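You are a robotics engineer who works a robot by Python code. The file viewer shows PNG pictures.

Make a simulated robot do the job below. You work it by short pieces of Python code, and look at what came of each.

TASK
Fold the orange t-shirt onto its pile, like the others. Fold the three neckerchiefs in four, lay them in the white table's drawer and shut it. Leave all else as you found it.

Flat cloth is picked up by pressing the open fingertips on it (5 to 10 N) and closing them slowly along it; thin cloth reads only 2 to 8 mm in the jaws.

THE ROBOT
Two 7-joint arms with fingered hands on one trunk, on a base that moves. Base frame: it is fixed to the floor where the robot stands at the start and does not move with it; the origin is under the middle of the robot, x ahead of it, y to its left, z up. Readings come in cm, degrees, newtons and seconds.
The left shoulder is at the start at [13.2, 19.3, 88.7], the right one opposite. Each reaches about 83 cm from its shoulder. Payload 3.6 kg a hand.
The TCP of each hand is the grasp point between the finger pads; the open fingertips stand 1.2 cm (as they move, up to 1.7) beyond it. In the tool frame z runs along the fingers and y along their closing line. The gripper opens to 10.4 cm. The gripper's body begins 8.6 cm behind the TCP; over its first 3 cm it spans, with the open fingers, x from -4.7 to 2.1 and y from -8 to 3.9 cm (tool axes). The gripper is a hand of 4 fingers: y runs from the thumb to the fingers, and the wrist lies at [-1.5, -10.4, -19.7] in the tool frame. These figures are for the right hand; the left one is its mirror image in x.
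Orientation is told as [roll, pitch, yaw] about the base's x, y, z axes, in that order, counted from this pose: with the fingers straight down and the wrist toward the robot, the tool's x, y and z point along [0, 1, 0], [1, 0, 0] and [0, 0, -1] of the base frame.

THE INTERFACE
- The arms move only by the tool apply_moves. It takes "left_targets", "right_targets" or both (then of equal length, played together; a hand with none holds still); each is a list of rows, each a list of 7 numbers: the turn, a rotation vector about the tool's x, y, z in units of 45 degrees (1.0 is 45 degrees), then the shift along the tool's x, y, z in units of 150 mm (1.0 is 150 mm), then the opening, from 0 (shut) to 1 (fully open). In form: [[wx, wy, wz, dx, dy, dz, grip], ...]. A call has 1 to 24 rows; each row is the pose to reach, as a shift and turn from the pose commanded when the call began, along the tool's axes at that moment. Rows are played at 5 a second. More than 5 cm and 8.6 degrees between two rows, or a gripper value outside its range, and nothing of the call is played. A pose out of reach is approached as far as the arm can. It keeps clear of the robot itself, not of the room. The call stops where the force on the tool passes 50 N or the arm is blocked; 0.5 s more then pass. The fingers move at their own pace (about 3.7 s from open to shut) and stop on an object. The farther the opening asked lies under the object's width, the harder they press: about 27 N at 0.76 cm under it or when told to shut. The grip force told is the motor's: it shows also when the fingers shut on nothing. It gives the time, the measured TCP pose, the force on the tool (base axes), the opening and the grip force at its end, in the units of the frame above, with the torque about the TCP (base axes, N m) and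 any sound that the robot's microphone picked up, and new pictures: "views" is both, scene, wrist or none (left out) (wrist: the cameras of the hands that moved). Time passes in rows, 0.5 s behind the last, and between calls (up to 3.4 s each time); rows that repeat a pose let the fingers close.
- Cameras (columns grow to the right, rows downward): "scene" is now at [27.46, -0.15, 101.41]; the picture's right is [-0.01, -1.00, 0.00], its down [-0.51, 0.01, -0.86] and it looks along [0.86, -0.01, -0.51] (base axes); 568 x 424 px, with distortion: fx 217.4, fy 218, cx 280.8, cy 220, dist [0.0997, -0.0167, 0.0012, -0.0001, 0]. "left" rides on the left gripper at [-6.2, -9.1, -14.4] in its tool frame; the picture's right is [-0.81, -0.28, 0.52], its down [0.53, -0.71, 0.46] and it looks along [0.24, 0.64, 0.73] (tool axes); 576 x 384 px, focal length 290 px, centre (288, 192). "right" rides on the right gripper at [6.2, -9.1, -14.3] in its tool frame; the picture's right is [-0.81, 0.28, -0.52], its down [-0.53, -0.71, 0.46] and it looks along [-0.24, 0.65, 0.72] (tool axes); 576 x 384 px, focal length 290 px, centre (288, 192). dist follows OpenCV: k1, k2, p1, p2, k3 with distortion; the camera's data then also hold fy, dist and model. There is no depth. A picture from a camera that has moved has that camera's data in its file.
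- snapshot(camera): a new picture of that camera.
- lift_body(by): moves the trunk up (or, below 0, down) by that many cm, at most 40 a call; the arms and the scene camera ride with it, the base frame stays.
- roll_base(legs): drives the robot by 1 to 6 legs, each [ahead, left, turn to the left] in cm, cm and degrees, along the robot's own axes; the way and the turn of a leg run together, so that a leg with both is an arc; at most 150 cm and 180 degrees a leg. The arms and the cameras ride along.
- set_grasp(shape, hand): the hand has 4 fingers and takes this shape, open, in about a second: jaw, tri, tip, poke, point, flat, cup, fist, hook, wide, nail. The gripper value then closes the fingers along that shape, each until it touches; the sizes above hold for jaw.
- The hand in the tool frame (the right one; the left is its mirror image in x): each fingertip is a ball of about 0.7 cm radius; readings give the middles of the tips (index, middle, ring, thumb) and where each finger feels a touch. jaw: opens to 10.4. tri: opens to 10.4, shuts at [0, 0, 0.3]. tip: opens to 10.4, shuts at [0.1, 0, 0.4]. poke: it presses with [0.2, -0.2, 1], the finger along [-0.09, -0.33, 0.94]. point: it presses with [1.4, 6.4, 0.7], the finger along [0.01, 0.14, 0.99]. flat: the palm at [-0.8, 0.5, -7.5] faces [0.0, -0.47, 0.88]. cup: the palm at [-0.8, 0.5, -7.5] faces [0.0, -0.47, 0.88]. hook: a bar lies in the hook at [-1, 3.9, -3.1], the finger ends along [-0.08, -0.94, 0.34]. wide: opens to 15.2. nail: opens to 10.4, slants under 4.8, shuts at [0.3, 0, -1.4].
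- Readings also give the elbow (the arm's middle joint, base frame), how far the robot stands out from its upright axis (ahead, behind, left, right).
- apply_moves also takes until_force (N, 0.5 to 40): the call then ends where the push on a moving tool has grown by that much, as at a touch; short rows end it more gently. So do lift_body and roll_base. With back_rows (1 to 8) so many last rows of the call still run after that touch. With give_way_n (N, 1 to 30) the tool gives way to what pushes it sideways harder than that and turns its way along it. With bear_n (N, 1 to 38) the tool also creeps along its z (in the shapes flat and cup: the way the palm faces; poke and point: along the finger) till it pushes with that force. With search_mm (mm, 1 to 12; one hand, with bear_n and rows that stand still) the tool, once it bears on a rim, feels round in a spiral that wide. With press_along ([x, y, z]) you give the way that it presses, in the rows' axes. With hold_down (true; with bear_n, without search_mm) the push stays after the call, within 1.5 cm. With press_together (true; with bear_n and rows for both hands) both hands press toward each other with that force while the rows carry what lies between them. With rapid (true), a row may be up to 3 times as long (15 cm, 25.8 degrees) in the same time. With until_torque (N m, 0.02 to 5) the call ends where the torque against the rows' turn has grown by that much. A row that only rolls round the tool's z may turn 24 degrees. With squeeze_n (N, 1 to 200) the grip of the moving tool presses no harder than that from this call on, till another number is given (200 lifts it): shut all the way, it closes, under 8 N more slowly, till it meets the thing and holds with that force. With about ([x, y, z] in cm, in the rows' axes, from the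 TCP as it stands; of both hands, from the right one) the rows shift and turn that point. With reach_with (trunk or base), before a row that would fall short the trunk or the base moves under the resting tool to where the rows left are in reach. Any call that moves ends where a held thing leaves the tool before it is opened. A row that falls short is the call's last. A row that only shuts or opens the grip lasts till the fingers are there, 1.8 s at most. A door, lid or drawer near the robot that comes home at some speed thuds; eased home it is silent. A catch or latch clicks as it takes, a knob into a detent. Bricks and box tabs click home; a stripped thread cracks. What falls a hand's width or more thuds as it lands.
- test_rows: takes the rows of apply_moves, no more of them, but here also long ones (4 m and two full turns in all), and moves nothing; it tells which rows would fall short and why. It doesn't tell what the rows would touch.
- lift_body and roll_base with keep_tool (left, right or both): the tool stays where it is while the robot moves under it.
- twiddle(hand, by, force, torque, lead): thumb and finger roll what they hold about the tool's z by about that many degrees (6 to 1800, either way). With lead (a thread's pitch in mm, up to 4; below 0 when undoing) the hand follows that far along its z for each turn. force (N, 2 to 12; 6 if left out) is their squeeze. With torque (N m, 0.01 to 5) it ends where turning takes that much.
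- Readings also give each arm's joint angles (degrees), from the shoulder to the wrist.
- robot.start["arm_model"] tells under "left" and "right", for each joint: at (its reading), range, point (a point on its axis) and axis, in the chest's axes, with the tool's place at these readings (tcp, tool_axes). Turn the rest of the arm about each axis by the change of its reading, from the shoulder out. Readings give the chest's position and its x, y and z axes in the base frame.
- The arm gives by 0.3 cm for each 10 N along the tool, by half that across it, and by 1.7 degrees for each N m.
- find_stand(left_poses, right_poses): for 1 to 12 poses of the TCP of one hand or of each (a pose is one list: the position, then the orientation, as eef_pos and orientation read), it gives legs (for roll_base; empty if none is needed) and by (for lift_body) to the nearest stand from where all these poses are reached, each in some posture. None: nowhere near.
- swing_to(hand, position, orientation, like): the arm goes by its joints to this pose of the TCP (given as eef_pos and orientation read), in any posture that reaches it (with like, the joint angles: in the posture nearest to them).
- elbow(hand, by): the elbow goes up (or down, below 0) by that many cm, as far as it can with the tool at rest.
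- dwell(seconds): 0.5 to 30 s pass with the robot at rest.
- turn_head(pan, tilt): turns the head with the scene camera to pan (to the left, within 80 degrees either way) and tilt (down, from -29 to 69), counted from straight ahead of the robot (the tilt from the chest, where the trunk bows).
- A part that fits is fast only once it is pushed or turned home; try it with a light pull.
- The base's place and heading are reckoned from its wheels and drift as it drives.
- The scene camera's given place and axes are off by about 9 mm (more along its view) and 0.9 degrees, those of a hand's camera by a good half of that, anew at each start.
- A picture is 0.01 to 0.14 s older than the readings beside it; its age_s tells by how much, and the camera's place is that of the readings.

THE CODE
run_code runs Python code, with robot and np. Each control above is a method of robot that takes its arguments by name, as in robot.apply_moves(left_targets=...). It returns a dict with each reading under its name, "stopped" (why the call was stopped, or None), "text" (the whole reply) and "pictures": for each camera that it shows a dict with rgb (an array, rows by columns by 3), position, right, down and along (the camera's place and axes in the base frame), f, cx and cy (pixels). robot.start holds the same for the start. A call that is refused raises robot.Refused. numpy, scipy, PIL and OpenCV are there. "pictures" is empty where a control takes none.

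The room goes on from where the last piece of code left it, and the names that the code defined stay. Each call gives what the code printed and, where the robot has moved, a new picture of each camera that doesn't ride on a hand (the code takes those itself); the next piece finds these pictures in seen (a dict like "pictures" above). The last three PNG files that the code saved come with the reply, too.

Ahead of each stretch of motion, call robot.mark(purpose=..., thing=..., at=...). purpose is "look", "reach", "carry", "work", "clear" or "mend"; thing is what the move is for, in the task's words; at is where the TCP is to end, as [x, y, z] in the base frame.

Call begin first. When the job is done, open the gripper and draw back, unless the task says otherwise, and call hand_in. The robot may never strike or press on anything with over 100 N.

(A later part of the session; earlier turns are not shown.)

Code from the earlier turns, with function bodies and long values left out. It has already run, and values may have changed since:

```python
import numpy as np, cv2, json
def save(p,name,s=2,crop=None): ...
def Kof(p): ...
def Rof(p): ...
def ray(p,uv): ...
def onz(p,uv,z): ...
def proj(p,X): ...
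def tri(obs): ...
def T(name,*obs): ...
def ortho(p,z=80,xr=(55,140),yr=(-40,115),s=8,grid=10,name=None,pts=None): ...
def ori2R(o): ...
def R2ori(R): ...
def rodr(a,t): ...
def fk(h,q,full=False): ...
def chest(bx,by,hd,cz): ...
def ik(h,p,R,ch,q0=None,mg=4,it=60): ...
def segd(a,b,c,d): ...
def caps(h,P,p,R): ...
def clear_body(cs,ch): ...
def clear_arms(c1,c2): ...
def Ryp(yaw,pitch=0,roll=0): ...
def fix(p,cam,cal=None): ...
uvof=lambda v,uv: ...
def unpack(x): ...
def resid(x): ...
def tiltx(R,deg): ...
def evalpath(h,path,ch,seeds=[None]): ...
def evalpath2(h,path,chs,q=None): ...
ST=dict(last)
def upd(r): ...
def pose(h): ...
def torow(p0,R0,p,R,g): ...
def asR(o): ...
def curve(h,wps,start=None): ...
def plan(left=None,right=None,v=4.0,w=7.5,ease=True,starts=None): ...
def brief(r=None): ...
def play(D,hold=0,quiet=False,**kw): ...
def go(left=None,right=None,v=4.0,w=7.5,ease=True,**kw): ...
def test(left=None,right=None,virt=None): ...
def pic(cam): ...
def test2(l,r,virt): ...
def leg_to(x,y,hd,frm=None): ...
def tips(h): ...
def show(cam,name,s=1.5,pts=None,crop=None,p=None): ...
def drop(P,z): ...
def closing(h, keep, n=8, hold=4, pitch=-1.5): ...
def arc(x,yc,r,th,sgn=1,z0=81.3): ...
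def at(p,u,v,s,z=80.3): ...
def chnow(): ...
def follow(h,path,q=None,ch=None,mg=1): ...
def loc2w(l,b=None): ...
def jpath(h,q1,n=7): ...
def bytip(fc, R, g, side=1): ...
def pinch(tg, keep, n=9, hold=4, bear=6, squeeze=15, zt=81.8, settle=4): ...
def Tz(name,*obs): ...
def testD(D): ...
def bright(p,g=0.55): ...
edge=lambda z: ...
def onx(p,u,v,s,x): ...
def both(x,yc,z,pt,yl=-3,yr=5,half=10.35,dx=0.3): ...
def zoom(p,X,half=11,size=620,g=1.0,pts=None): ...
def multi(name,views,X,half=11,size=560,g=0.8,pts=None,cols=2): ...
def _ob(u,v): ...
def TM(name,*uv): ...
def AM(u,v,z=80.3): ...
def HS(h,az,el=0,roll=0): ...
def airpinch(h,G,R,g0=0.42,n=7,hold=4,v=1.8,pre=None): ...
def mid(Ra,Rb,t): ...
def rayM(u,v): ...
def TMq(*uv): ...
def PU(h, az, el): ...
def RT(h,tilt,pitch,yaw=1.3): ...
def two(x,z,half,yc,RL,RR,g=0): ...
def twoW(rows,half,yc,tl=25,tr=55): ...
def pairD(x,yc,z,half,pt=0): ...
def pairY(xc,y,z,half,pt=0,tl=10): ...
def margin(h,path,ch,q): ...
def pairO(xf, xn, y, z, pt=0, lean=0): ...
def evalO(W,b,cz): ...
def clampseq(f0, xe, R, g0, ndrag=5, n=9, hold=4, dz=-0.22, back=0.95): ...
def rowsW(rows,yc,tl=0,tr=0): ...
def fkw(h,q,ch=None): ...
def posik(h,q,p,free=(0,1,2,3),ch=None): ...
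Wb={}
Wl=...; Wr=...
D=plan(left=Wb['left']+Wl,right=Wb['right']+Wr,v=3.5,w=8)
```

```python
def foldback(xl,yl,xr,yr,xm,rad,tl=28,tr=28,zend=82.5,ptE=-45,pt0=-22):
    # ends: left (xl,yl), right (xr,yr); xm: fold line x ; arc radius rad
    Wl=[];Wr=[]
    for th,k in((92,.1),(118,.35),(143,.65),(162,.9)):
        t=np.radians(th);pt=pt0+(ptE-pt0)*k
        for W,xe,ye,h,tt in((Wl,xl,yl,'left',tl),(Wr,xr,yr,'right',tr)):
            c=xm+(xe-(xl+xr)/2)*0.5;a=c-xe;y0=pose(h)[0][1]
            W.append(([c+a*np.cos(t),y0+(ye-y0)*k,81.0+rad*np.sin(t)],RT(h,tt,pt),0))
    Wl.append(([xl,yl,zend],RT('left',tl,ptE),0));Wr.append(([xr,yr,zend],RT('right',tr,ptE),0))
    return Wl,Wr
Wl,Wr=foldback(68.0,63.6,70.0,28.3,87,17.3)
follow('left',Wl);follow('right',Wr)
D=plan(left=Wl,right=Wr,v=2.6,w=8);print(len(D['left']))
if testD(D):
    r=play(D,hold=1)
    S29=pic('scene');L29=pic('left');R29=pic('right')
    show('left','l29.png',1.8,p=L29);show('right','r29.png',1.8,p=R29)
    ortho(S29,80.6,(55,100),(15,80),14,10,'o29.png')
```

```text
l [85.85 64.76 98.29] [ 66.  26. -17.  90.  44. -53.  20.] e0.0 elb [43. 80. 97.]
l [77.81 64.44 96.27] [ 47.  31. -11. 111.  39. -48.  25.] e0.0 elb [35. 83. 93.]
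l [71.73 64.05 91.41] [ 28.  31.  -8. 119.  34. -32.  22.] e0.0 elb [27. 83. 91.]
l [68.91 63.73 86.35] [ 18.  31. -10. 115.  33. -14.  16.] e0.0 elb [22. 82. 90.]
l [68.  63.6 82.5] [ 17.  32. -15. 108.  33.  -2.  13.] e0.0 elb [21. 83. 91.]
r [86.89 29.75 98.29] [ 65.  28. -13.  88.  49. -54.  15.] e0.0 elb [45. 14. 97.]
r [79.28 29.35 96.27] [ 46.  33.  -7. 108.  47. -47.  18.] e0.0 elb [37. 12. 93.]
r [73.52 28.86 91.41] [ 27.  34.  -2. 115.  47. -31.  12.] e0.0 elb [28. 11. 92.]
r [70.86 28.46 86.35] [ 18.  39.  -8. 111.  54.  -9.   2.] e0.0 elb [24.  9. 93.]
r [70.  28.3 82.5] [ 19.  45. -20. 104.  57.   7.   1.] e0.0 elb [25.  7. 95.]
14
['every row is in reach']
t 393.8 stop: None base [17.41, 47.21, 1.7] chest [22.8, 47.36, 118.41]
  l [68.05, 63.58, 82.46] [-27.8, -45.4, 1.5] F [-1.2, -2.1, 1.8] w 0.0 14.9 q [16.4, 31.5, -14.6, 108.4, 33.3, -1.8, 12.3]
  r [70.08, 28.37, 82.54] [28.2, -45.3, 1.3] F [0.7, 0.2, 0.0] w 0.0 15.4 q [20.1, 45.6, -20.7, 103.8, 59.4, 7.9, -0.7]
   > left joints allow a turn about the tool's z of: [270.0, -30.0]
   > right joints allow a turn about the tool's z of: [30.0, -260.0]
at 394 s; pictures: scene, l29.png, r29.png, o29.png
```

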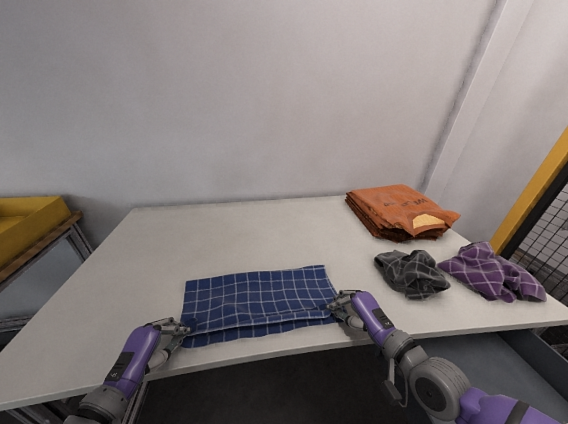

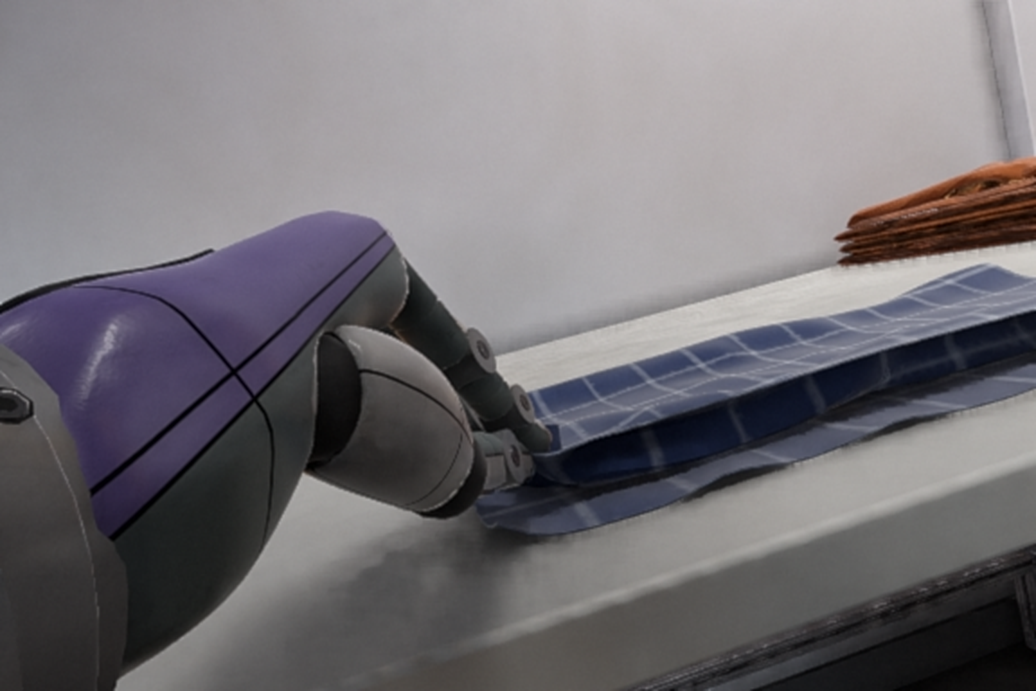

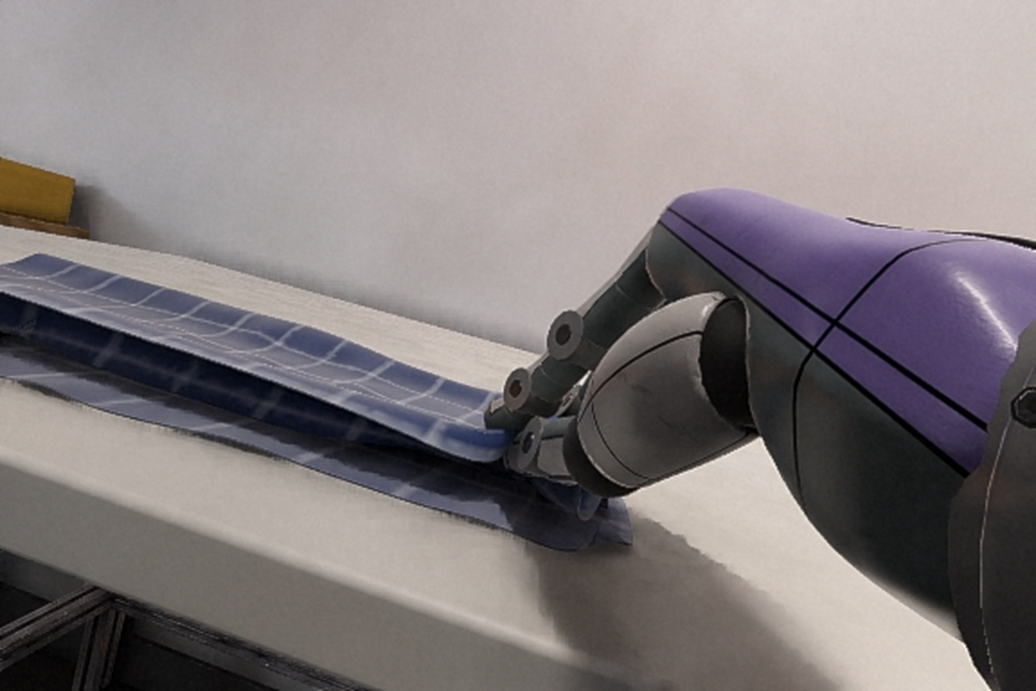

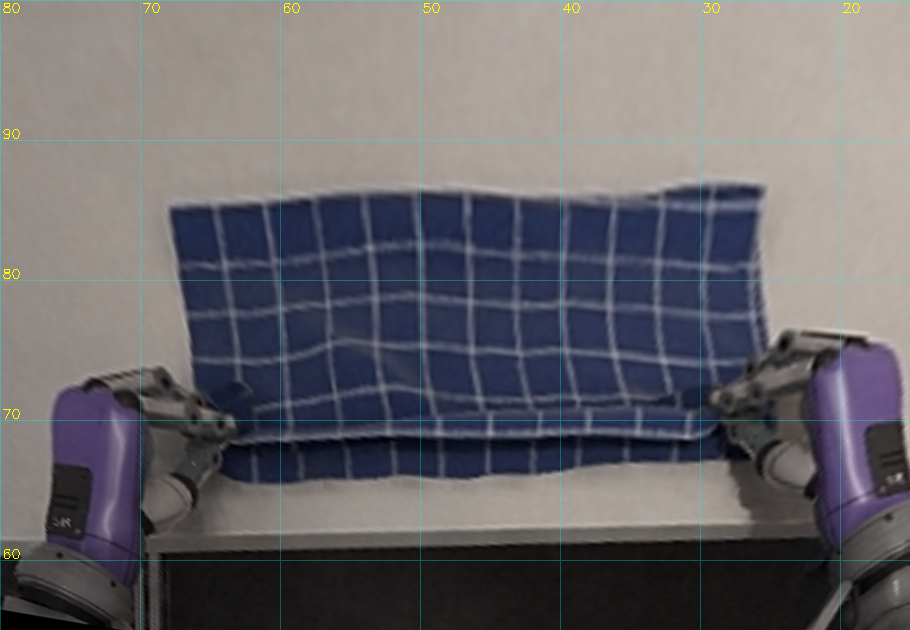

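```python
pl,Rl=pose('left');pr,Rr=pose('right')
pl2=pl+[-1.4,0.1,0];pr2=pr+[-2.3,-0.1,0]
D=plan(left=[(pl2,Rl,0)],right=[(pr2,Rr,0)],v=0.9)
for h,p,R in(('left',pl2,Rl),('right',pr2,Rr)): D[h]+=[(p,R,0.1),(p,R,0.22),(p,R,0.28)]
RtL=RT('left',0,-24,-15);RtR=RT('right',0,-24,20)
D2=plan(left=[(pl2+[-2.2,2.6,1.0],Rl,0.3),([68,66,90],RT('left',15,-30,-8),0.4),([76,61,90],RtL,0.5)],right=[(pr2+[-2.2,-3.0,1.0],Rr,0.3),([68,26,90],RT('right',15,-30,10),0.4),([72,31,90],RtR,0.5)],v=3,starts={'left':(pl2,Rl),'right':(pr2,Rr)})
for h in D: D[h]+=[(a,b,max(g,0.3)) for a,b,g in D2[h]]
if testD(D): play(D)
S30=pic('scene');L30=pic('left');R30=pic('right')
ortho(S30,80.6,(55,100),(15,80),14,10,'o30.png');show('left','l30.png',1.8,p=L30);show('right','r30.png',1.8,p=R30)
```

```text
['every row is in reach']
t 398.8 stop: None base [17.41, 47.21, 1.7] chest [22.81, 47.36, 118.4]
  l [76.1, 60.97, 90.02] [-0.4, -23.8, -14.9] F [-0.9, -0.6, 0.9] w 5.0 0.0 q [48.6, 26.1, -22.5, 113.0, 19.1, -60.6, 17.6]
  r [71.99, 30.95, 90.0] [0.0, -24.0, 20.1] F [0.6, 0.1, 0.0] w 5.05 0.0 q [36.2, 32.1, -10.1, 122.3, 29.1, -59.4, 9.6]
   > left joints allow a turn about the tool's z of: [210.0, -130.0]
   > right joints allow a turn about the tool's z of: [110.0, -220.0]
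at 399 s; pictures: scene, o30.png, l30.png, r30.png
```

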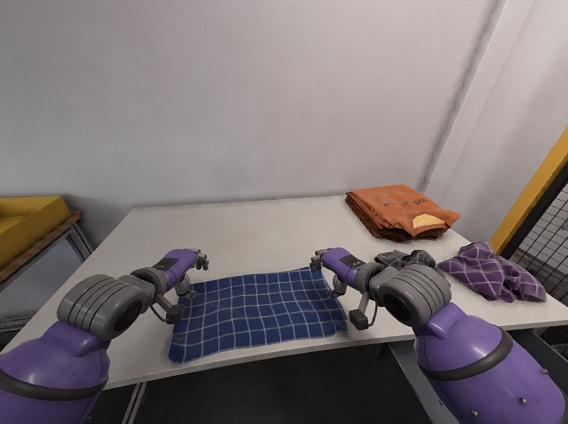

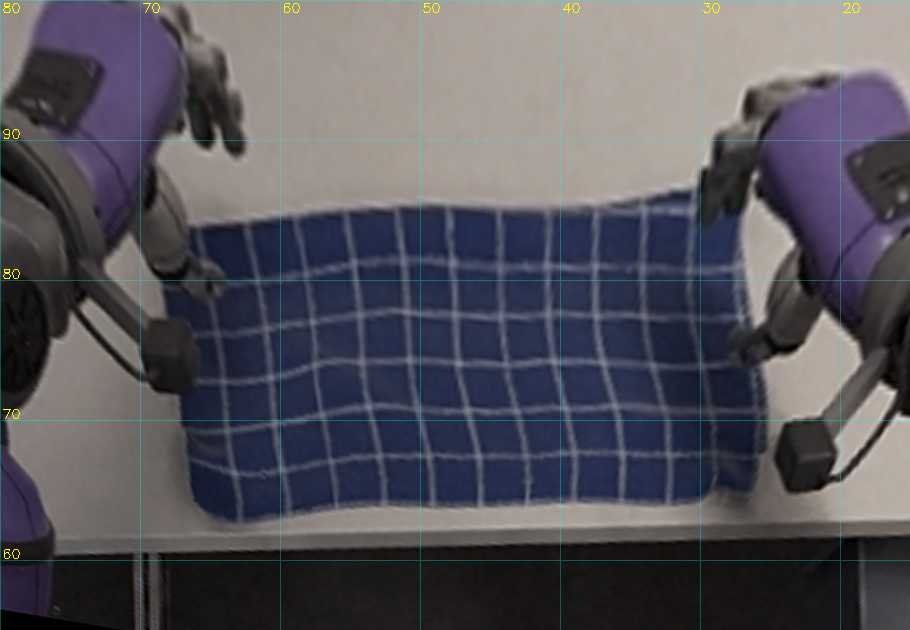

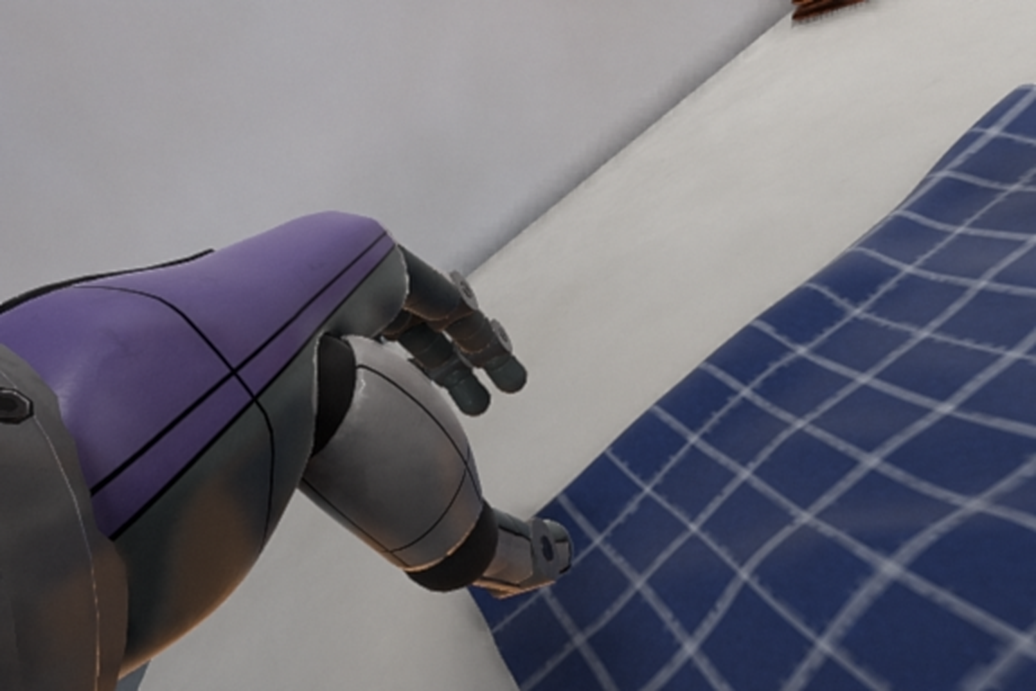

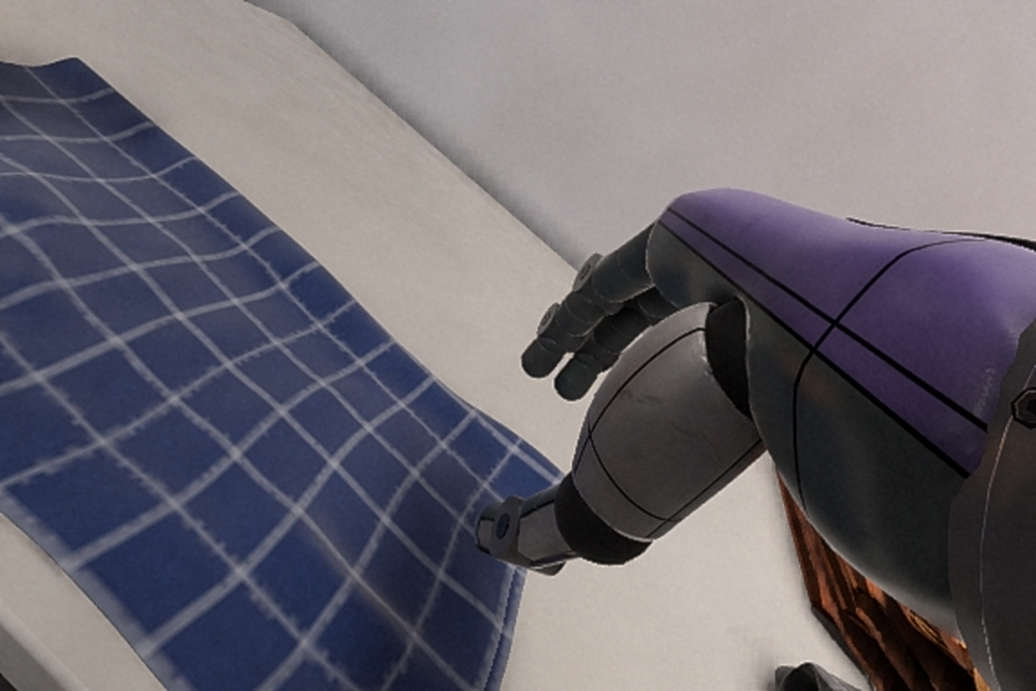

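```python
def turnplan(c0,az0,cE,azE,u,v,Lh,Wh,edge=62.8,over=4.3,n=14,g=0.5,ptl=(-24,-30),ptr=(-24,-20),yl=(-15,-22),yr=(20,35),zt=81.05):
    D={'left':[],'right':[]};rad=np.hypot(Lh,Wh);a0=np.degrees(np.arctan2(Wh,Lh))
    for i in range(n+1):
        s=i/n;s=s*s*(3-2*s)*0.5+s*0.5;az=az0+(azE-az0)*s
        cx=c0[0]+(cE[0]-c0[0])*s;need=edge-over+rad*np.cos(np.radians(az-azE-a0))
        if need>cx and 0<i<n: cx=need
        c=np.array([cx,c0[1]+(cE[1]-c0[1])*s]);a=np.radians(az);U=np.array([np.cos(a),np.sin(a)]);V=np.array([np.sin(a),-np.cos(a)])
        for h,sg,pt,yw in(('left',1,ptl,yl),('right',-1,ptr,yr)):
            R=RT(h,0,pt[0]+(pt[1]-pt[0])*s,yw[0]+(yw[1]-yw[0])*s)
            D[h].append((bytip([*(c+sg*(u*U+v*V)),zt],R,g,-1),R,g))
    return D
DT=turnplan((74.3,46.8),92.7,(80.1,46.5),1.3,10.2,2.0,20.6,10.7)
follow('left',DT['left'][::2]);follow('right',DT['right'][::2])
print([np.linalg.norm(a[0]-b[0]).round(1) for a,b in zip(DT['left'],DT['left'][1:])])
testD(DT)
```

```text
l [78.63 56.33 82.67] [ 48.  17. -28.  98.   9. -49.  18.] e0.0 elb [37. 75. 90.]
l [80.78 55.9  82.7 ] [ 51.  16. -29.  93.  11. -46.  17.] e0.0 elb [38. 74. 91.]
l [83.82 54.86 82.75] [ 57.  14. -30.  85.  13. -42.  15.] e0.0 elb [41. 73. 92.]
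l [89.47 53.03 82.8 ] [ 67.   9. -33.  66.  17. -34.  10.] e0.0 elb [46. 70. 95.]
l [93.2  50.55 82.85] [ 76.   3. -36.  47.  23. -25.   6.] e0.0 elb [49. 67. 99.]
l [94.37 47.83 82.9 ] [ 81.  -2. -38.  36.  26. -19.   3.] e0.0 elb [ 50.  65. 101.]
l [93.48 45.4  82.94] [ 79.  -4. -36.  39.  20. -19.   6.] e0.0 elb [ 50.  64. 100.]
l [92.87 43.71 82.97] [ 78.  -5. -35.  40.  17. -19.   7.] e0.0 elb [49. 63. 99.]
r [75.52 37.51 82.67] [ 39.  20. -20. 107.  16. -50.   9.] e0.0 elb [34. 18. 89.]
r [74.48 37.92 82.65] [ 38.  21. -20. 109.  17. -50.   8.] e0.0 elb [34. 18. 89.]
r [73.21 38.95 82.63] [ 38.  22. -21. 111.  18. -51.   8.] e0.0 elb [33. 18. 89.]
r [74.48 40.76 82.59] [ 42.  21. -24. 107.  21. -51.   6.] e0.0 elb [35. 19. 89.]
r [74.76 43.21 82.55] [ 44.  19. -26. 105.  21. -52.   5.] e0.0 elb [36. 20. 90.]
r [74.01 45.91 82.52] [ 45.  17. -29. 104.  20. -53.   4.] e0.0 elb [37. 21. 89.]
r [72.64 48.32 82.49] [ 45.  15. -31. 105.  19. -55.   4.] e0.0 elb [37. 22. 89.]
r [72.33 50.   82.47] [ 46.  13. -32. 104.  19. -55.   4.] e0.0 elb [37. 23. 89.]
[np.float64(1.0), np.float64(1.2), np.float64(1.5), np.float64(1.7), np.float64(3.1), np.float64(2.9), np.float64(2.5), np.float64(2.0), np.float64(1.6), np.float64(1.4), np.float64(1.3), np.float64(1.3), np.float64(1.2), np.float64(0.7)]
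['every row is in reach']
at 399 s; pictures: scene
```

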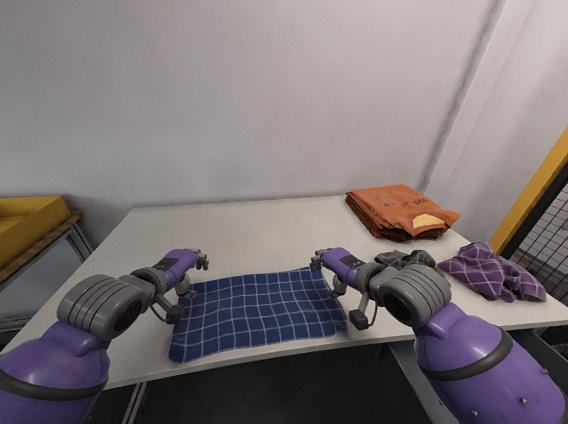

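```python
def blobs(h,p,R,q=None,ch=None):
    s=1 if h=='right' else -1
    L=[((-1*s,3.5,-1),2.8),((-1*s,4,-5),3.5),((0,-3.5,-1),1.3),((0,-5,-5),2),((-1*s,0,-9),4),((-1*s,-3.5,-12),4),((-1.3*s,-7,-16),4.2),((-1.5*s,-10.4,-19.7),5.5),((6.2*s,-9.1,-14.3),2.8)]
    B=[(np.array(p)+R@np.array(c,float),r) for c,r in L]
    if q is not None:
        q,e,P=ik(h,np.array(p),R,ch or chnow(),q)
        B+=[(P[5],6.5)]+[(P[4]+(P[5]-P[4])*t,6.5) for t in(.2,.55)]+[(P[3],6)]
    return B,q
def clear(D,step=1,show_=False):
    q={h:np.array(ST[h+'_joint angles']) for h in D};out=[]
    for i in range(0,len(D['left']),step):
        B={}
        for h in D: B[h],q[h]=blobs(h,D[h][i][0],D[h][i][1],q[h])
        d=[(np.linalg.norm(a-b)-ra-rb,ia,ib) for ia,(a,ra) in enumerate(B['left']) for ib,(b,rb) in enumerate(B['right'])]
        m=min(d);out.append((round(m[0],1),m[1],m[2]))
    return out
print(clear(DT,2))
for v,yl,yr,ptl,ptr in[(0,(-20,-45),(25,35),(-24,-30),(-24,-28)),(0,(-25,-40),(25,25),(-24,-32),(-24,-30)),(1,(-25,-50),(25,30),(-24,-34),(-24,-30))]:
    DT=turnplan((74.3,46.8),92.7,(80.1,46.5),1.3,10.2,v,20.6,10.7,yl=yl,yr=yr,ptl=ptl,ptr=ptr)
    print(v,yl,yr,[float(x[0]) for x in clear(DT,2)]);testD(DT);follow('left',DT['left'][10:11])
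```

```text
[(np.float64(10.2), 8, 8), (np.float64(10.9), 8, 8), (np.float64(9.8), 8, 4), (np.float64(5.3), 8, 1), (np.float64(0.5), 8, 1), (np.float64(-2.9), 8, 1), (np.float64(-1.7), 9, 1), (np.float64(-3.3), 9, 1)]
0 (-20, -45) (25, 35) [11.8, 11.6, 11.4, 10.9, 7.2, 3.5, 0.6, -1.2]
['left hand would fall short: row 15 (row 15: the arm is stretched; short by 0.5 cm and 1.0 degrees; the last pose is in reach with the trunk moved by -15.0 cm; with reach_with the robot looks for a place from which the rows are in reach)']
l [93.13 48.88 82.9 ] [ 87.   1. -38.  23.  93. -28. -68.] e0.0 elb [ 52.  66. 104.]
0 (-25, -40) (25, 25) [11.4, 11.4, 11.4, 11.3, 7.5, 3.6, 0.3, -1.8]
['every row is in reach']
l [93.17 49.01 82.97] [ 84.   3. -43.  30.  91. -24. -60.] e0.0 elb [ 51.  67. 102.]
1 (-25, -50) (25, 30) [11.5, 11.4, 11.3, 10.8, 7.1, 3.6, 0.6, -1.2]
['left hand would fall short: row 11, 12, 13, 14, 15 (row 11: the arm is stretched; short by 1.3 cm and 2.0 degrees; the last pose is in reach with the trunk moved by -15.0 cm; with reach_with the robot looks for a place from which the rows are in reach)']
l [93.29 47.85 83.04] [ 91.  -3. -32.  11. 105. -33. -90.] e0.7 elb [ 53.  64. 106.]
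at 399 s; pictures: scene
```

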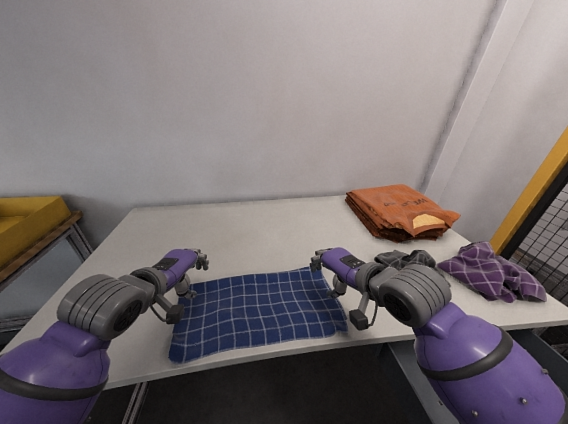

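```python
def turnplan(c0,az0,cE,azE,uvl,uvr,Lh,Wh,edge=62.8,over=4.3,n=14,g=0.5,ptl=(-24,-30),ptr=(-24,-20),yl=(-15,-22),yr=(20,35),zt=81.05):
    D={'left':[],'right':[]};rad=np.hypot(Lh,Wh);a0=np.degrees(np.arctan2(Wh,Lh));S=[]
    for i in range(n+1):
        s=i/n;s=s*s*(3-2*s)*0.5+s*0.5;az=az0+(azE-az0)*s
        cx=c0[0]+(cE[0]-c0[0])*s;need=edge-over+rad*np.cos(np.radians(az-azE-a0))
        if need>cx and 0<i<n: cx=need
        S.append([s,az,cx])
    S=np.array(S);x=S[:,2].copy()
    for k in range(2): x[1:-1]=np.maximum(x[1:-1]-0.15,(x[:-2]+x[1:-1]+x[2:])/3)
    for (s,az,_),cx in zip(S,x):
        c=np.array([cx,c0[1]+(cE[1]-c0[1])*s]);a=np.radians(az);U=np.array([np.cos(a),np.sin(a)]);V=np.array([np.sin(a),-np.cos(a)])
        for h,(u,v),pt,yw in(('left',uvl,ptl,yl),('right',uvr,ptr,yr)):
            R=RT(h,0,pt[0]+(pt[1]-pt[0])*s,yw[0]+(yw[1]-yw[0])*s)
            D[h].append((bytip([*(c+u*U+v*V),zt],R,g,-1),R,g))
    return D
DT=turnplan((74.3,46.8),92.7,(80.1,46.5),1.3,(10.3,0),(-14.2,1),20.6,10.7,yl=(-15,-40),yr=(20,5),ptl=(-24,-31),ptr=(-24,-24),g=0.42,n=15)
print([float(x[0]) for x in clear(DT,1)]);testD(DT);follow('left',DT['left'][::3]);follow('right',DT['right'][::3])
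print(np.array([(p+R@[0,-(g*5.2+.72),.3]) for p,R,g in DT['right']]).round(1)[:,:2].tolist())
```

```text
[14.1, 14.2, 14.3, 14.5, 14.7, 15.0, 15.2, 13.7, 11.9, 10.2, 8.5, 6.9, 5.4, 4.2, 3.2, 2.4]
['every row is in reach']
l [76.26 56.43 82.51] [ 44.  18. -27. 104.   7. -50.  19.] e0.0 elb [35. 76. 89.]
l [79.7  56.05 82.55] [ 51.  19. -30.  95.  15. -44.  15.] e0.0 elb [38. 76. 91.]
l [86.18 54.44 82.62] [ 64.  17. -37.  75.  30. -33.   4.] e0.0 elb [44. 75. 94.]
l [91.73 51.39 82.69] [ 80.  12. -50.  48.  62. -20. -21.] e0.0 elb [ 50.  72. 100.]
l [92.82 47.85 82.76] [ 84.   3. -46.  32.  90. -22. -56.] e0.0 elb [ 51.  67. 102.]
l [92.19 45.23 82.8 ] [ 85.  -0. -42.  28.  95. -24. -67.] e0.0 elb [ 51.  65. 102.]
r [78.35 33.53 82.51] [ 43.  24. -18. 100.  25. -46.   4.] e0.0 elb [36. 16. 90.]
r [75.96 33.4  82.51] [ 38.  23. -16. 107.  20. -48.   7.] e0.0 elb [33. 17. 90.]
r [74.38 34.7  82.51] [ 35.  19. -15. 111.  12. -51.  11.] e0.0 elb [32. 19. 88.]
r [72.82 37.99 82.51] [ 32.  12. -17. 114.  -0. -55.  15.] e0.0 elb [30. 23. 87.]
r [70.04 42.18 82.51] [ 28.   3. -21. 117. -14. -57.  18.] e0.0 elb [28. 27. 86.]
r [68.45 45.4  82.51] [ 25.  -3. -25. 117. -24. -58.  21.] e0.0 elb [26. 31. 86.]
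[[76.0, 32.7], [75.3, 32.6], [74.5, 32.5], [73.6, 32.6], [72.8, 32.9], [72.3, 33.4], [71.9, 34.1], [71.6, 35.0], [71.0, 36.2], [70.3, 37.5], [69.5, 39.0], [68.5, 40.4], [67.5, 41.9], [66.7, 43.2], [66.2, 44.3], [65.9, 45.2]]
at 399 s; pictures: scene
```

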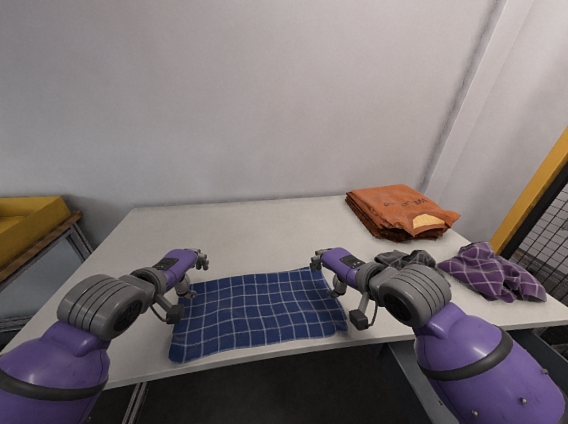

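```python
robot.mark(purpose='work',thing='blue neckerchief (turn the strip for the second fold)',at=DT['right'][-1][0].tolist())
up=np.array([0,0,0.35])
r=go([(DT['left'][0][0]+up,DT['left'][0][1],0.42)],[(DT['right'][0][0]+up,DT['right'][0][1],0.42)],v=2.2,quiet=True)
F0={h:np.array(ST[h+'_force']) for h in('left','right')}
D={h:[(p+up,R,g) for p,R,g in [DT[h][0]]*3+DT[h][1:]] for h in DT}
dn=(DT['left'][0][1].T@np.array([0,0,-1.])).round(3).tolist();print(dn,DT['right'][0][1].T@np.array([0,0,-1.]))
r=play(D,bear_n=4,press_along=dn)
for h in F0: print(h,(np.array(ST[h+'_force'])-F0[h]).round(1),tips(h)[3].round(2))
S38=pic('scene');ortho(S38,80.6,(52,108),(15,80),14,10,'o30.png');show('scene','s32.png',4,crop=(140,200,400,424),p=S38);show('right','r30.png',1.8)
```

```text
[0.0, -0.407, 0.914] [ 0.   -0.41  0.91]
t 404.7 stop: None base [17.41, 47.21, 1.7] chest [22.78, 47.35, 118.41]
  l [92.24, 45.18, 82.75] [0.1, -31.1, -39.8] F [-0.5, -0.8, 2.4] w 4.37 0.0 q [84.2, -1.5, -37.7, 26.4, 92.4, -25.1, -68.8]
  r [68.34, 45.33, 82.53] [-0.4, -24.1, 5.3] F [1.5, 0.0, 3.3] w 4.49 0.0 q [24.7, -3.6, -24.1, 117.1, -24.2, -57.5, 19.3]
   > left joints allow a turn about the tool's z of: [0.0, 0.0]
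   > right joints allow a turn about the tool's z of: [10.0, -230.0]
left [ 0.  -0.1  1.3] [90.52 46.66 80.97]
right [0.7 0.1 3.6] [65.73 45.2  81.07]
at 405 s; pictures: scene, o30.png, s32.png, r30.png
```

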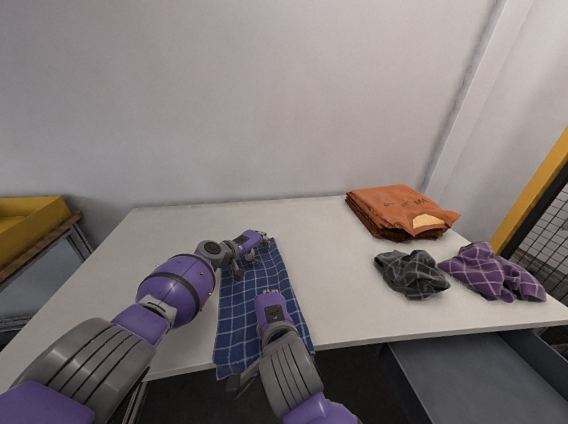

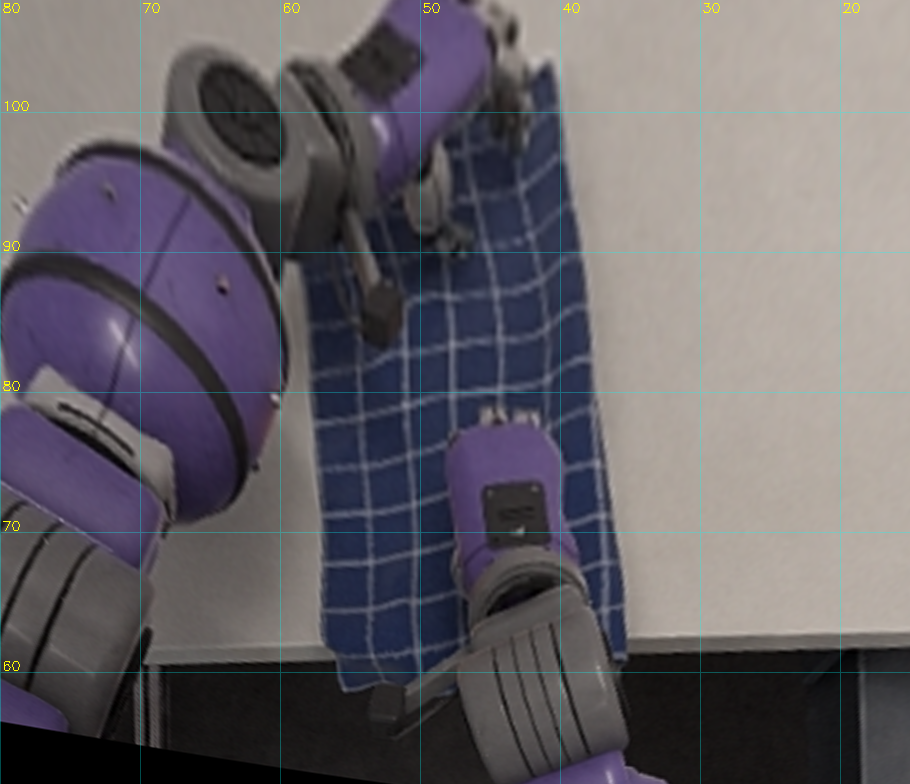

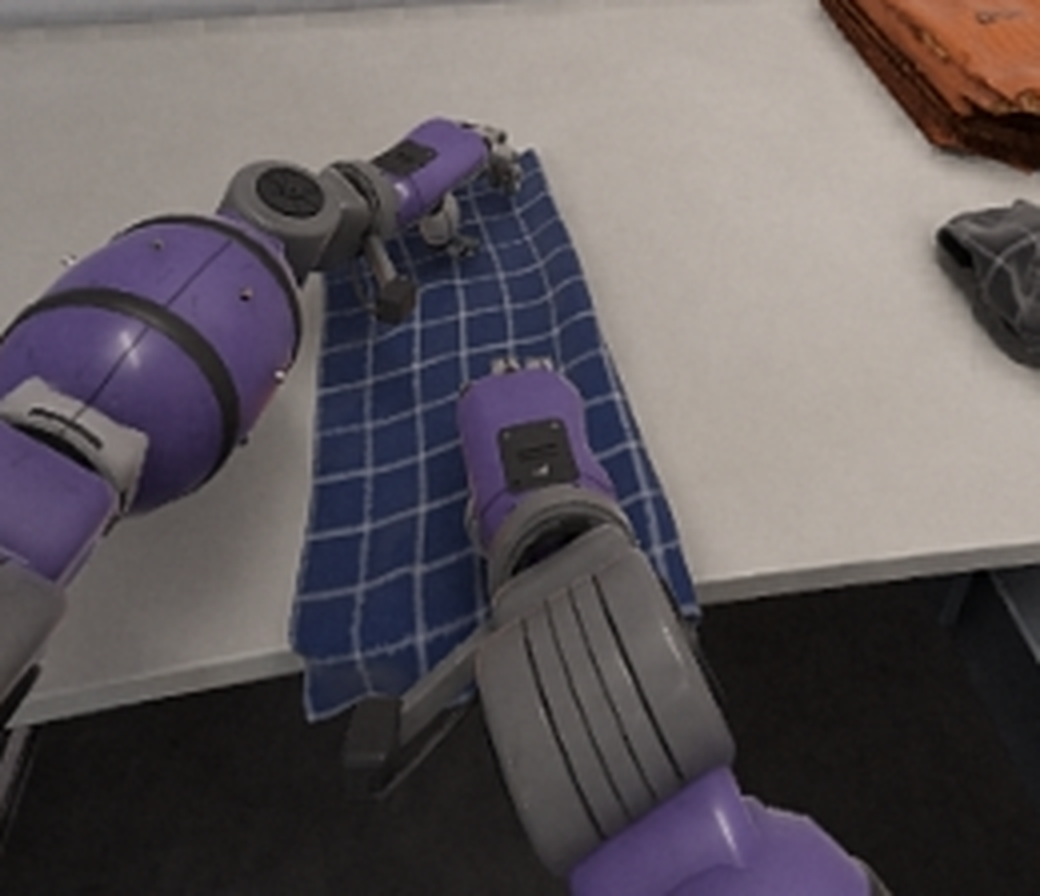

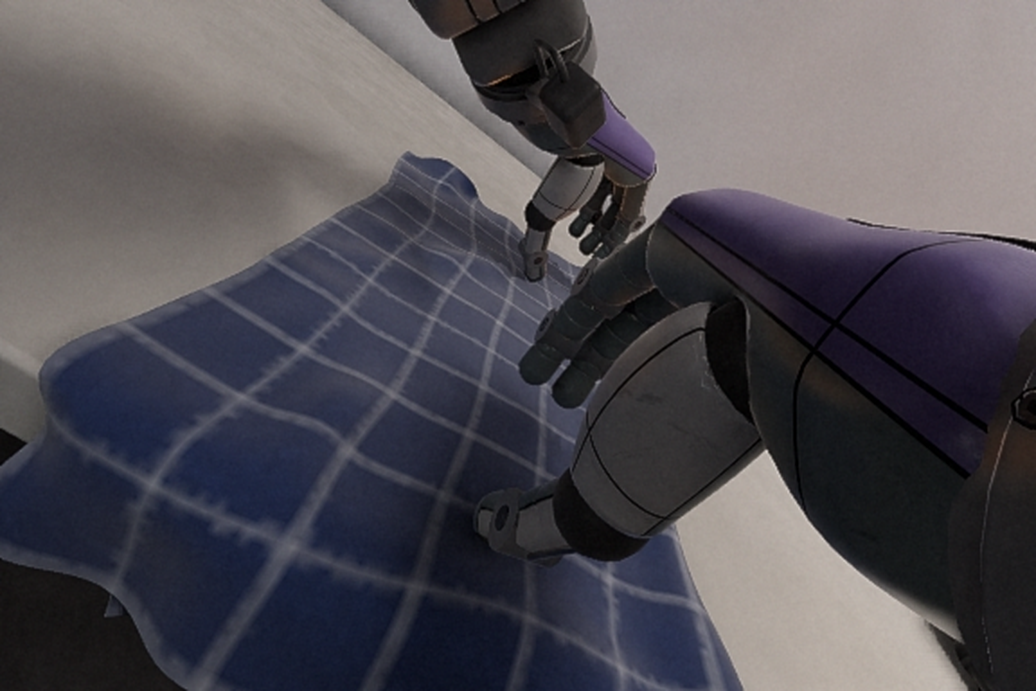

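```python
robot.mark(purpose='reach',thing="blue neckerchief (strip's short end)",at=[61,53,80.5])
pl,Rl=pose('left');pr,Rr=pose('right')
RcL=Ryp(-17,-62);RcR=Ryp(19,-62)
preL=bytip([59.8,53.2,84.6],RcL,0.62);preR=bytip([60.0,37.6,84.6],RcR,0.62)
Wl=[(pl+[-0.5,0.5,3],Rl,0.42),([78,56,90],Ryp(-28,-40),0.5),([64,57,89],Ryp(-20,-52),0.58),([58,55,85.5],RcL,0.62),(preL,RcL,0.62)]
Wr=[(pr+[-0.3,-0.3,2.5],Rr,0.42),([65,40,88],Ryp(12,-38),0.5),([60,37,88],Ryp(17,-52),0.58),([57.5,36.5,85.5],RcR,0.62),(preR,RcR,0.62)]
D=plan(left=Wl,right=Wr,v=4,w=8);print([float(x[0]) for x in clear(D,1)])
if testD(D):
    play(D)
    L35=pic('left');R35=pic('right');S35=pic('scene');show('left','l32.png',1.8,p=L35);show('right','r32.png',1.8,p=R35);ortho(S35,80.4,(52,106),(25,70),16,5,'o35.png')
```

```text
[2.7, 3.6, 5.6, 8.4, 11.2, 13.5, 14.0, 13.9, 13.9, 13.5, 12.2, 10.7, 10.0]
['every row is in reach']
t 407.8 stop: None base [17.41, 47.21, 1.7] chest [22.8, 47.36, 118.43]
  l [57.74, 53.98, 81.25] [0.0, -62.4, -17.3] F [-1.1, -1.3, 2.1] w 6.43 0.0 q [-3.5, 8.6, -16.1, 111.0, -2.4, 20.5, 1.2]
  r [57.9, 36.94, 81.1] [1.0, -62.0, 18.1] F [1.2, -0.3, -0.2] w 6.33 0.0 q [-6.9, 3.6, -2.2, 112.2, -31.8, 25.5, 33.6]
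   > left joints allow a turn about the tool's z of: [260.0, -10.0]
   > right joints allow a turn about the tool's z of: [10.0, -90.0]
at 408 s; pictures: scene, l32.png, r32.png, o35.png
```

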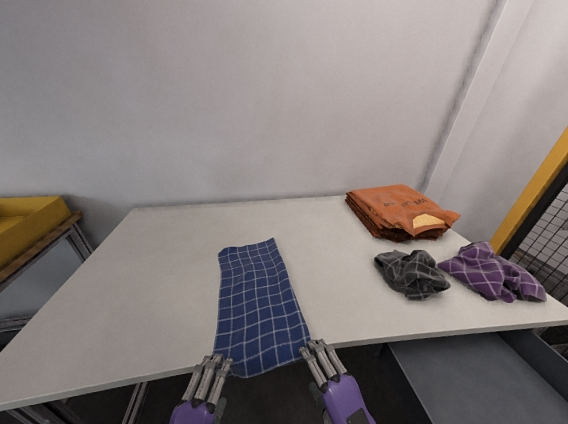

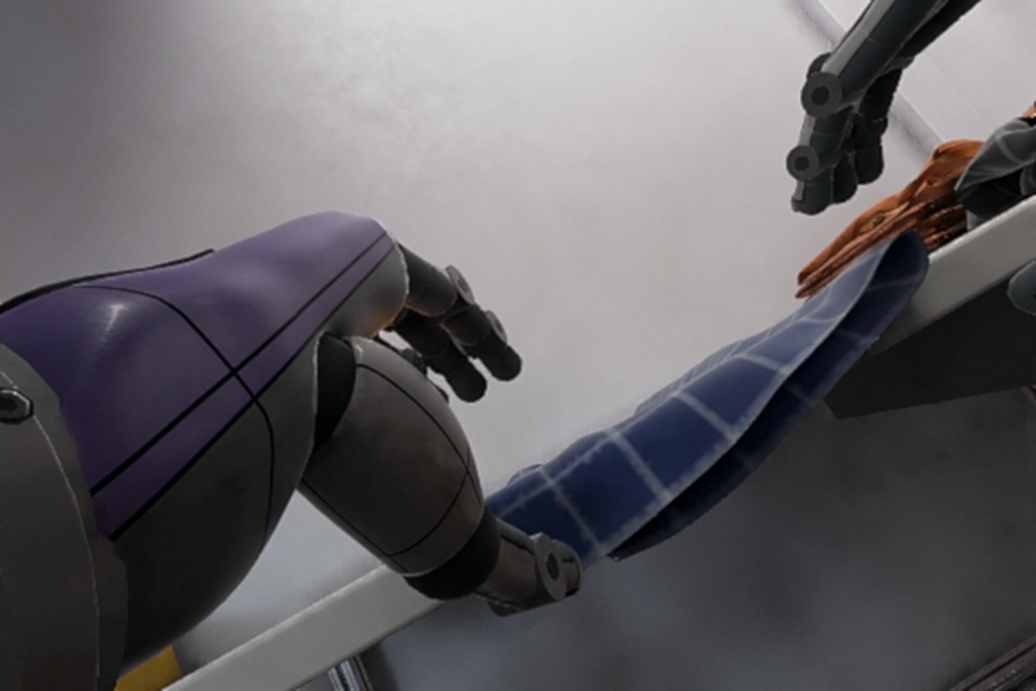

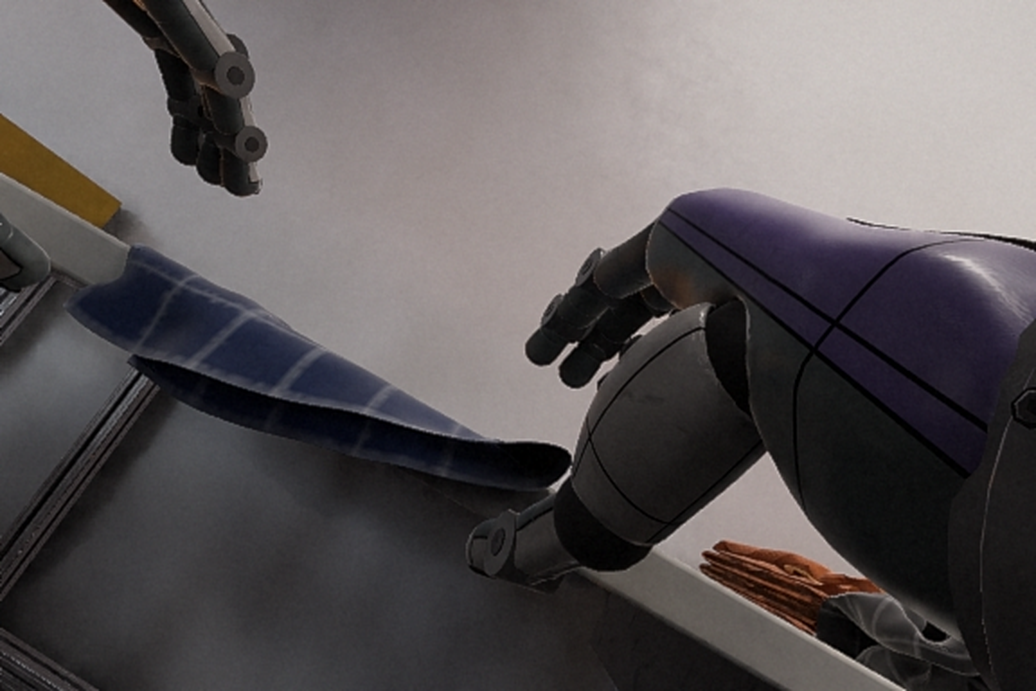

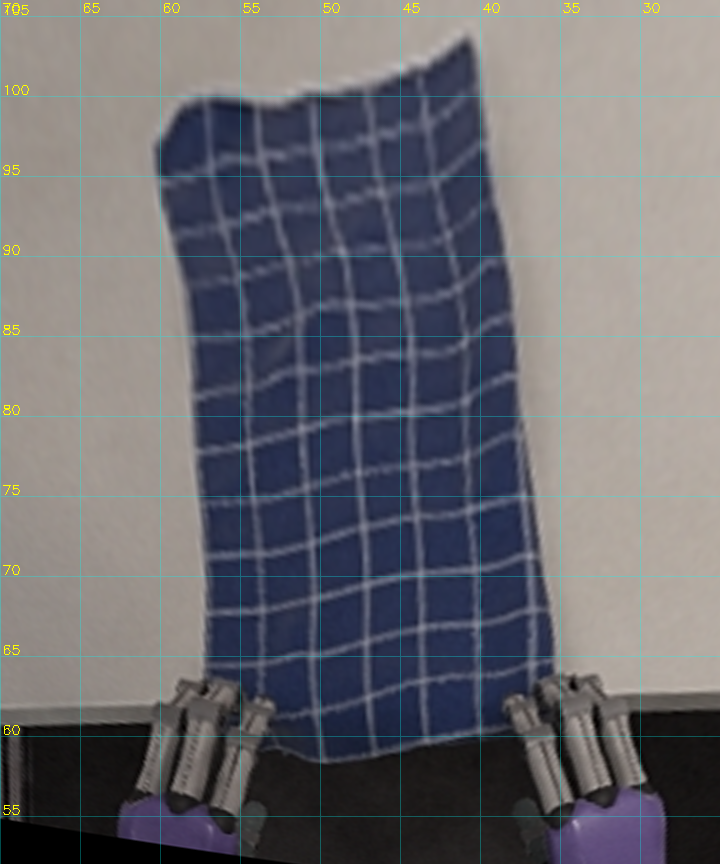

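```python
T('bottom corner',(L35,610,557,1.8),(R35,130,358,1.8))
T('fold',(L35,920,250,1.8),(R35,568,460,1.8))
T('top l2',(L35,665,497,1.8),(R35,190,368,1.8))
T('top l1',(L35,592,558,1.8),(R35,135,345,1.8))
T('top l3',(L35,730,440,1.8),(R35,275,388,1.8))
T('top l4',(L35,785,370,1.8),(R35,367,408,1.8))
T('top l5',(L35,835,320,1.8),(R35,455,437,1.8))
T('bot l',(L35,872,342,1.8),(R35,442,478,1.8))
print(tips('left').round(1),tips('right').round(1))
```

```text
bottom corner [61.53 52.88 76.06] [0. 0.]
fold [61.3  35.09 80.86] [0.35 0.35]
top l2 [60.6  49.94 77.06] [0.05 0.05]
top l1 [62.15 53.53 76.38] [0.13 0.13]
top l3 [60.61 46.62 77.85] [0.12 0.12]
top l4 [60.89 43.11 79.02] [0.04 0.04]
top l5 [61.95 39.57 79.75] [0.05 0.05]
bot l [61.47 39.15 78.18] [0.04 0.04]
[[59.6 52.9 84.5]
 [60.2 54.4 84.6]
 [60.3 56.1 84.7]
 [56.3 54.4 77.6]] [[59.8 38.2 84.4]
 [60.4 36.6 84.3]
 [60.5 34.8 84.6]
 [56.3 36.5 77.4]]
at 408 s; pictures: none, as the robot has not moved
```

```python
def clamp2(f0,x1,R,edge,g0=0.62,nd=4,n=9,hold=4,zf=80.85,out=1.45,zT=79.7):
    # fingers land at f0 (x,y), slide the cloth to x1, then the thumb rises just outside the table's edge
    seq=[]
    for i in range(nd):
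        t=i/(nd-1);seq.append((bytip([f0[0]+(x1-f0[0])*t,f0[1],zf],R,g0),R,g0))
    p=seq[-1][0];T0=p+R@np.array([0,-(g0*5.2+.72),.3]);F1=p+R@np.array([0,(g0*5.2+.72),.4])
    for i in range(n+hold):
        t=min(1,(i+1)/n);g=g0*(1-t)
        fx=F1[0]+(edge-out+0.66-F1[0])*np.clip((t-0.12)/0.78,0,1)
        fz=zf+0.9*np.sin(np.pi*min(1,t*1.0))**0.6*(1 if t<1 else 0)+(zT+1.25-zf)*t
        seq.append((bytip([fx,f0[1],fz],R,g),R,g))
    return seq
sl=clamp2((64.2,52.3),66.0,RcL,62.7,zf=80.95);sr=clamp2((64.8,37.9),63.6,RcR,63.0,zf=80.95)
for s in (sl,sr): print(np.array([(p+R@[0,-(g*5.2+.72),.3]) for p,R,g in s])[:13].round(1).tolist())
D=plan(left=[(sl[0][0]+[-2.2,0,1.0],RcL,0.62),(sl[0][0]+[0,0,0.9],RcL,0.62)],right=[(sr[0][0]+[-2.2,0,1.5],RcR,0.62),(sr[0][0]+[0,0,1.3],RcR,0.62)],v=1.6)
print([(p+R@[0,-(g*5.2+.72),.3]).round(1).tolist() for p,R,g in D['left']])
D['left']+=sl[:4];D['right']+=sr[:4]
print([float(x[0]) for x in clear(D,2)])
if testD(D):
    r=play(D)
    L35=pic('left');R35=pic('right');show('left','l32.png',1.8,p=L35);show('right','r32.png',1.8,p=R35);show('scene','s32.png',4,crop=(180,280,380,424))
```

```text
[[60.6, 53.4, 74.0], [61.2, 53.4, 74.0], [61.8, 53.4, 74.0], [62.4, 53.4, 74.0], [62.7, 53.3, 75.1], [62.5, 53.2, 76.0], [62.2, 53.1, 76.8], [62.0, 53.0, 77.5], [61.7, 52.9, 78.1], [61.4, 52.8, 78.7], [61.2, 52.7, 79.2], [60.9, 52.6, 79.6], [61.2, 52.5, 79.7]]
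[[61.2, 36.7, 74.0], [60.8, 36.7, 74.0], [60.4, 36.7, 74.0], [60.0, 36.7, 74.0], [60.3, 36.8, 75.1], [60.5, 36.9, 76.0], [60.6, 37.0, 76.8], [60.7, 37.1, 77.5], [60.8, 37.2, 78.1], [60.9, 37.3, 78.7], [61.1, 37.4, 79.2], [61.2, 37.5, 79.6], [61.5, 37.7, 79.7]]
[[56.5, 54.2, 77.0], [57.2, 53.7, 75.8], [58.4, 53.4, 75.0], [59.8, 53.4, 74.9], [60.6, 53.4, 74.9]]
[9.8, 8.8, 8.8, 8.8, 9.0]
['every row is in reach']
t 410.1 stop: None base [17.41, 47.21, 1.7] chest [22.81, 47.36, 118.43]
  l [63.89, 52.98, 77.58] [-0.4, -61.8, -16.5] F [-1.5, -1.6, 2.5] w 6.45 0.0 q [8.9, 5.4, -16.8, 96.2, -2.1, 21.9, 1.8]
  r [61.58, 37.15, 77.69] [-0.3, -62.1, 19.3] F [1.1, -0.7, -0.4] w 6.33 0.0 q [1.5, 2.3, -1.9, 100.6, -31.1, 28.8, 31.4]
   > left joints allow a turn about the tool's z of: [280.0, -10.0]
   > right joints allow a turn about the tool's z of: [10.0, -260.0]
at 410 s; pictures: scene, l32.png, r32.png, s32.png
```

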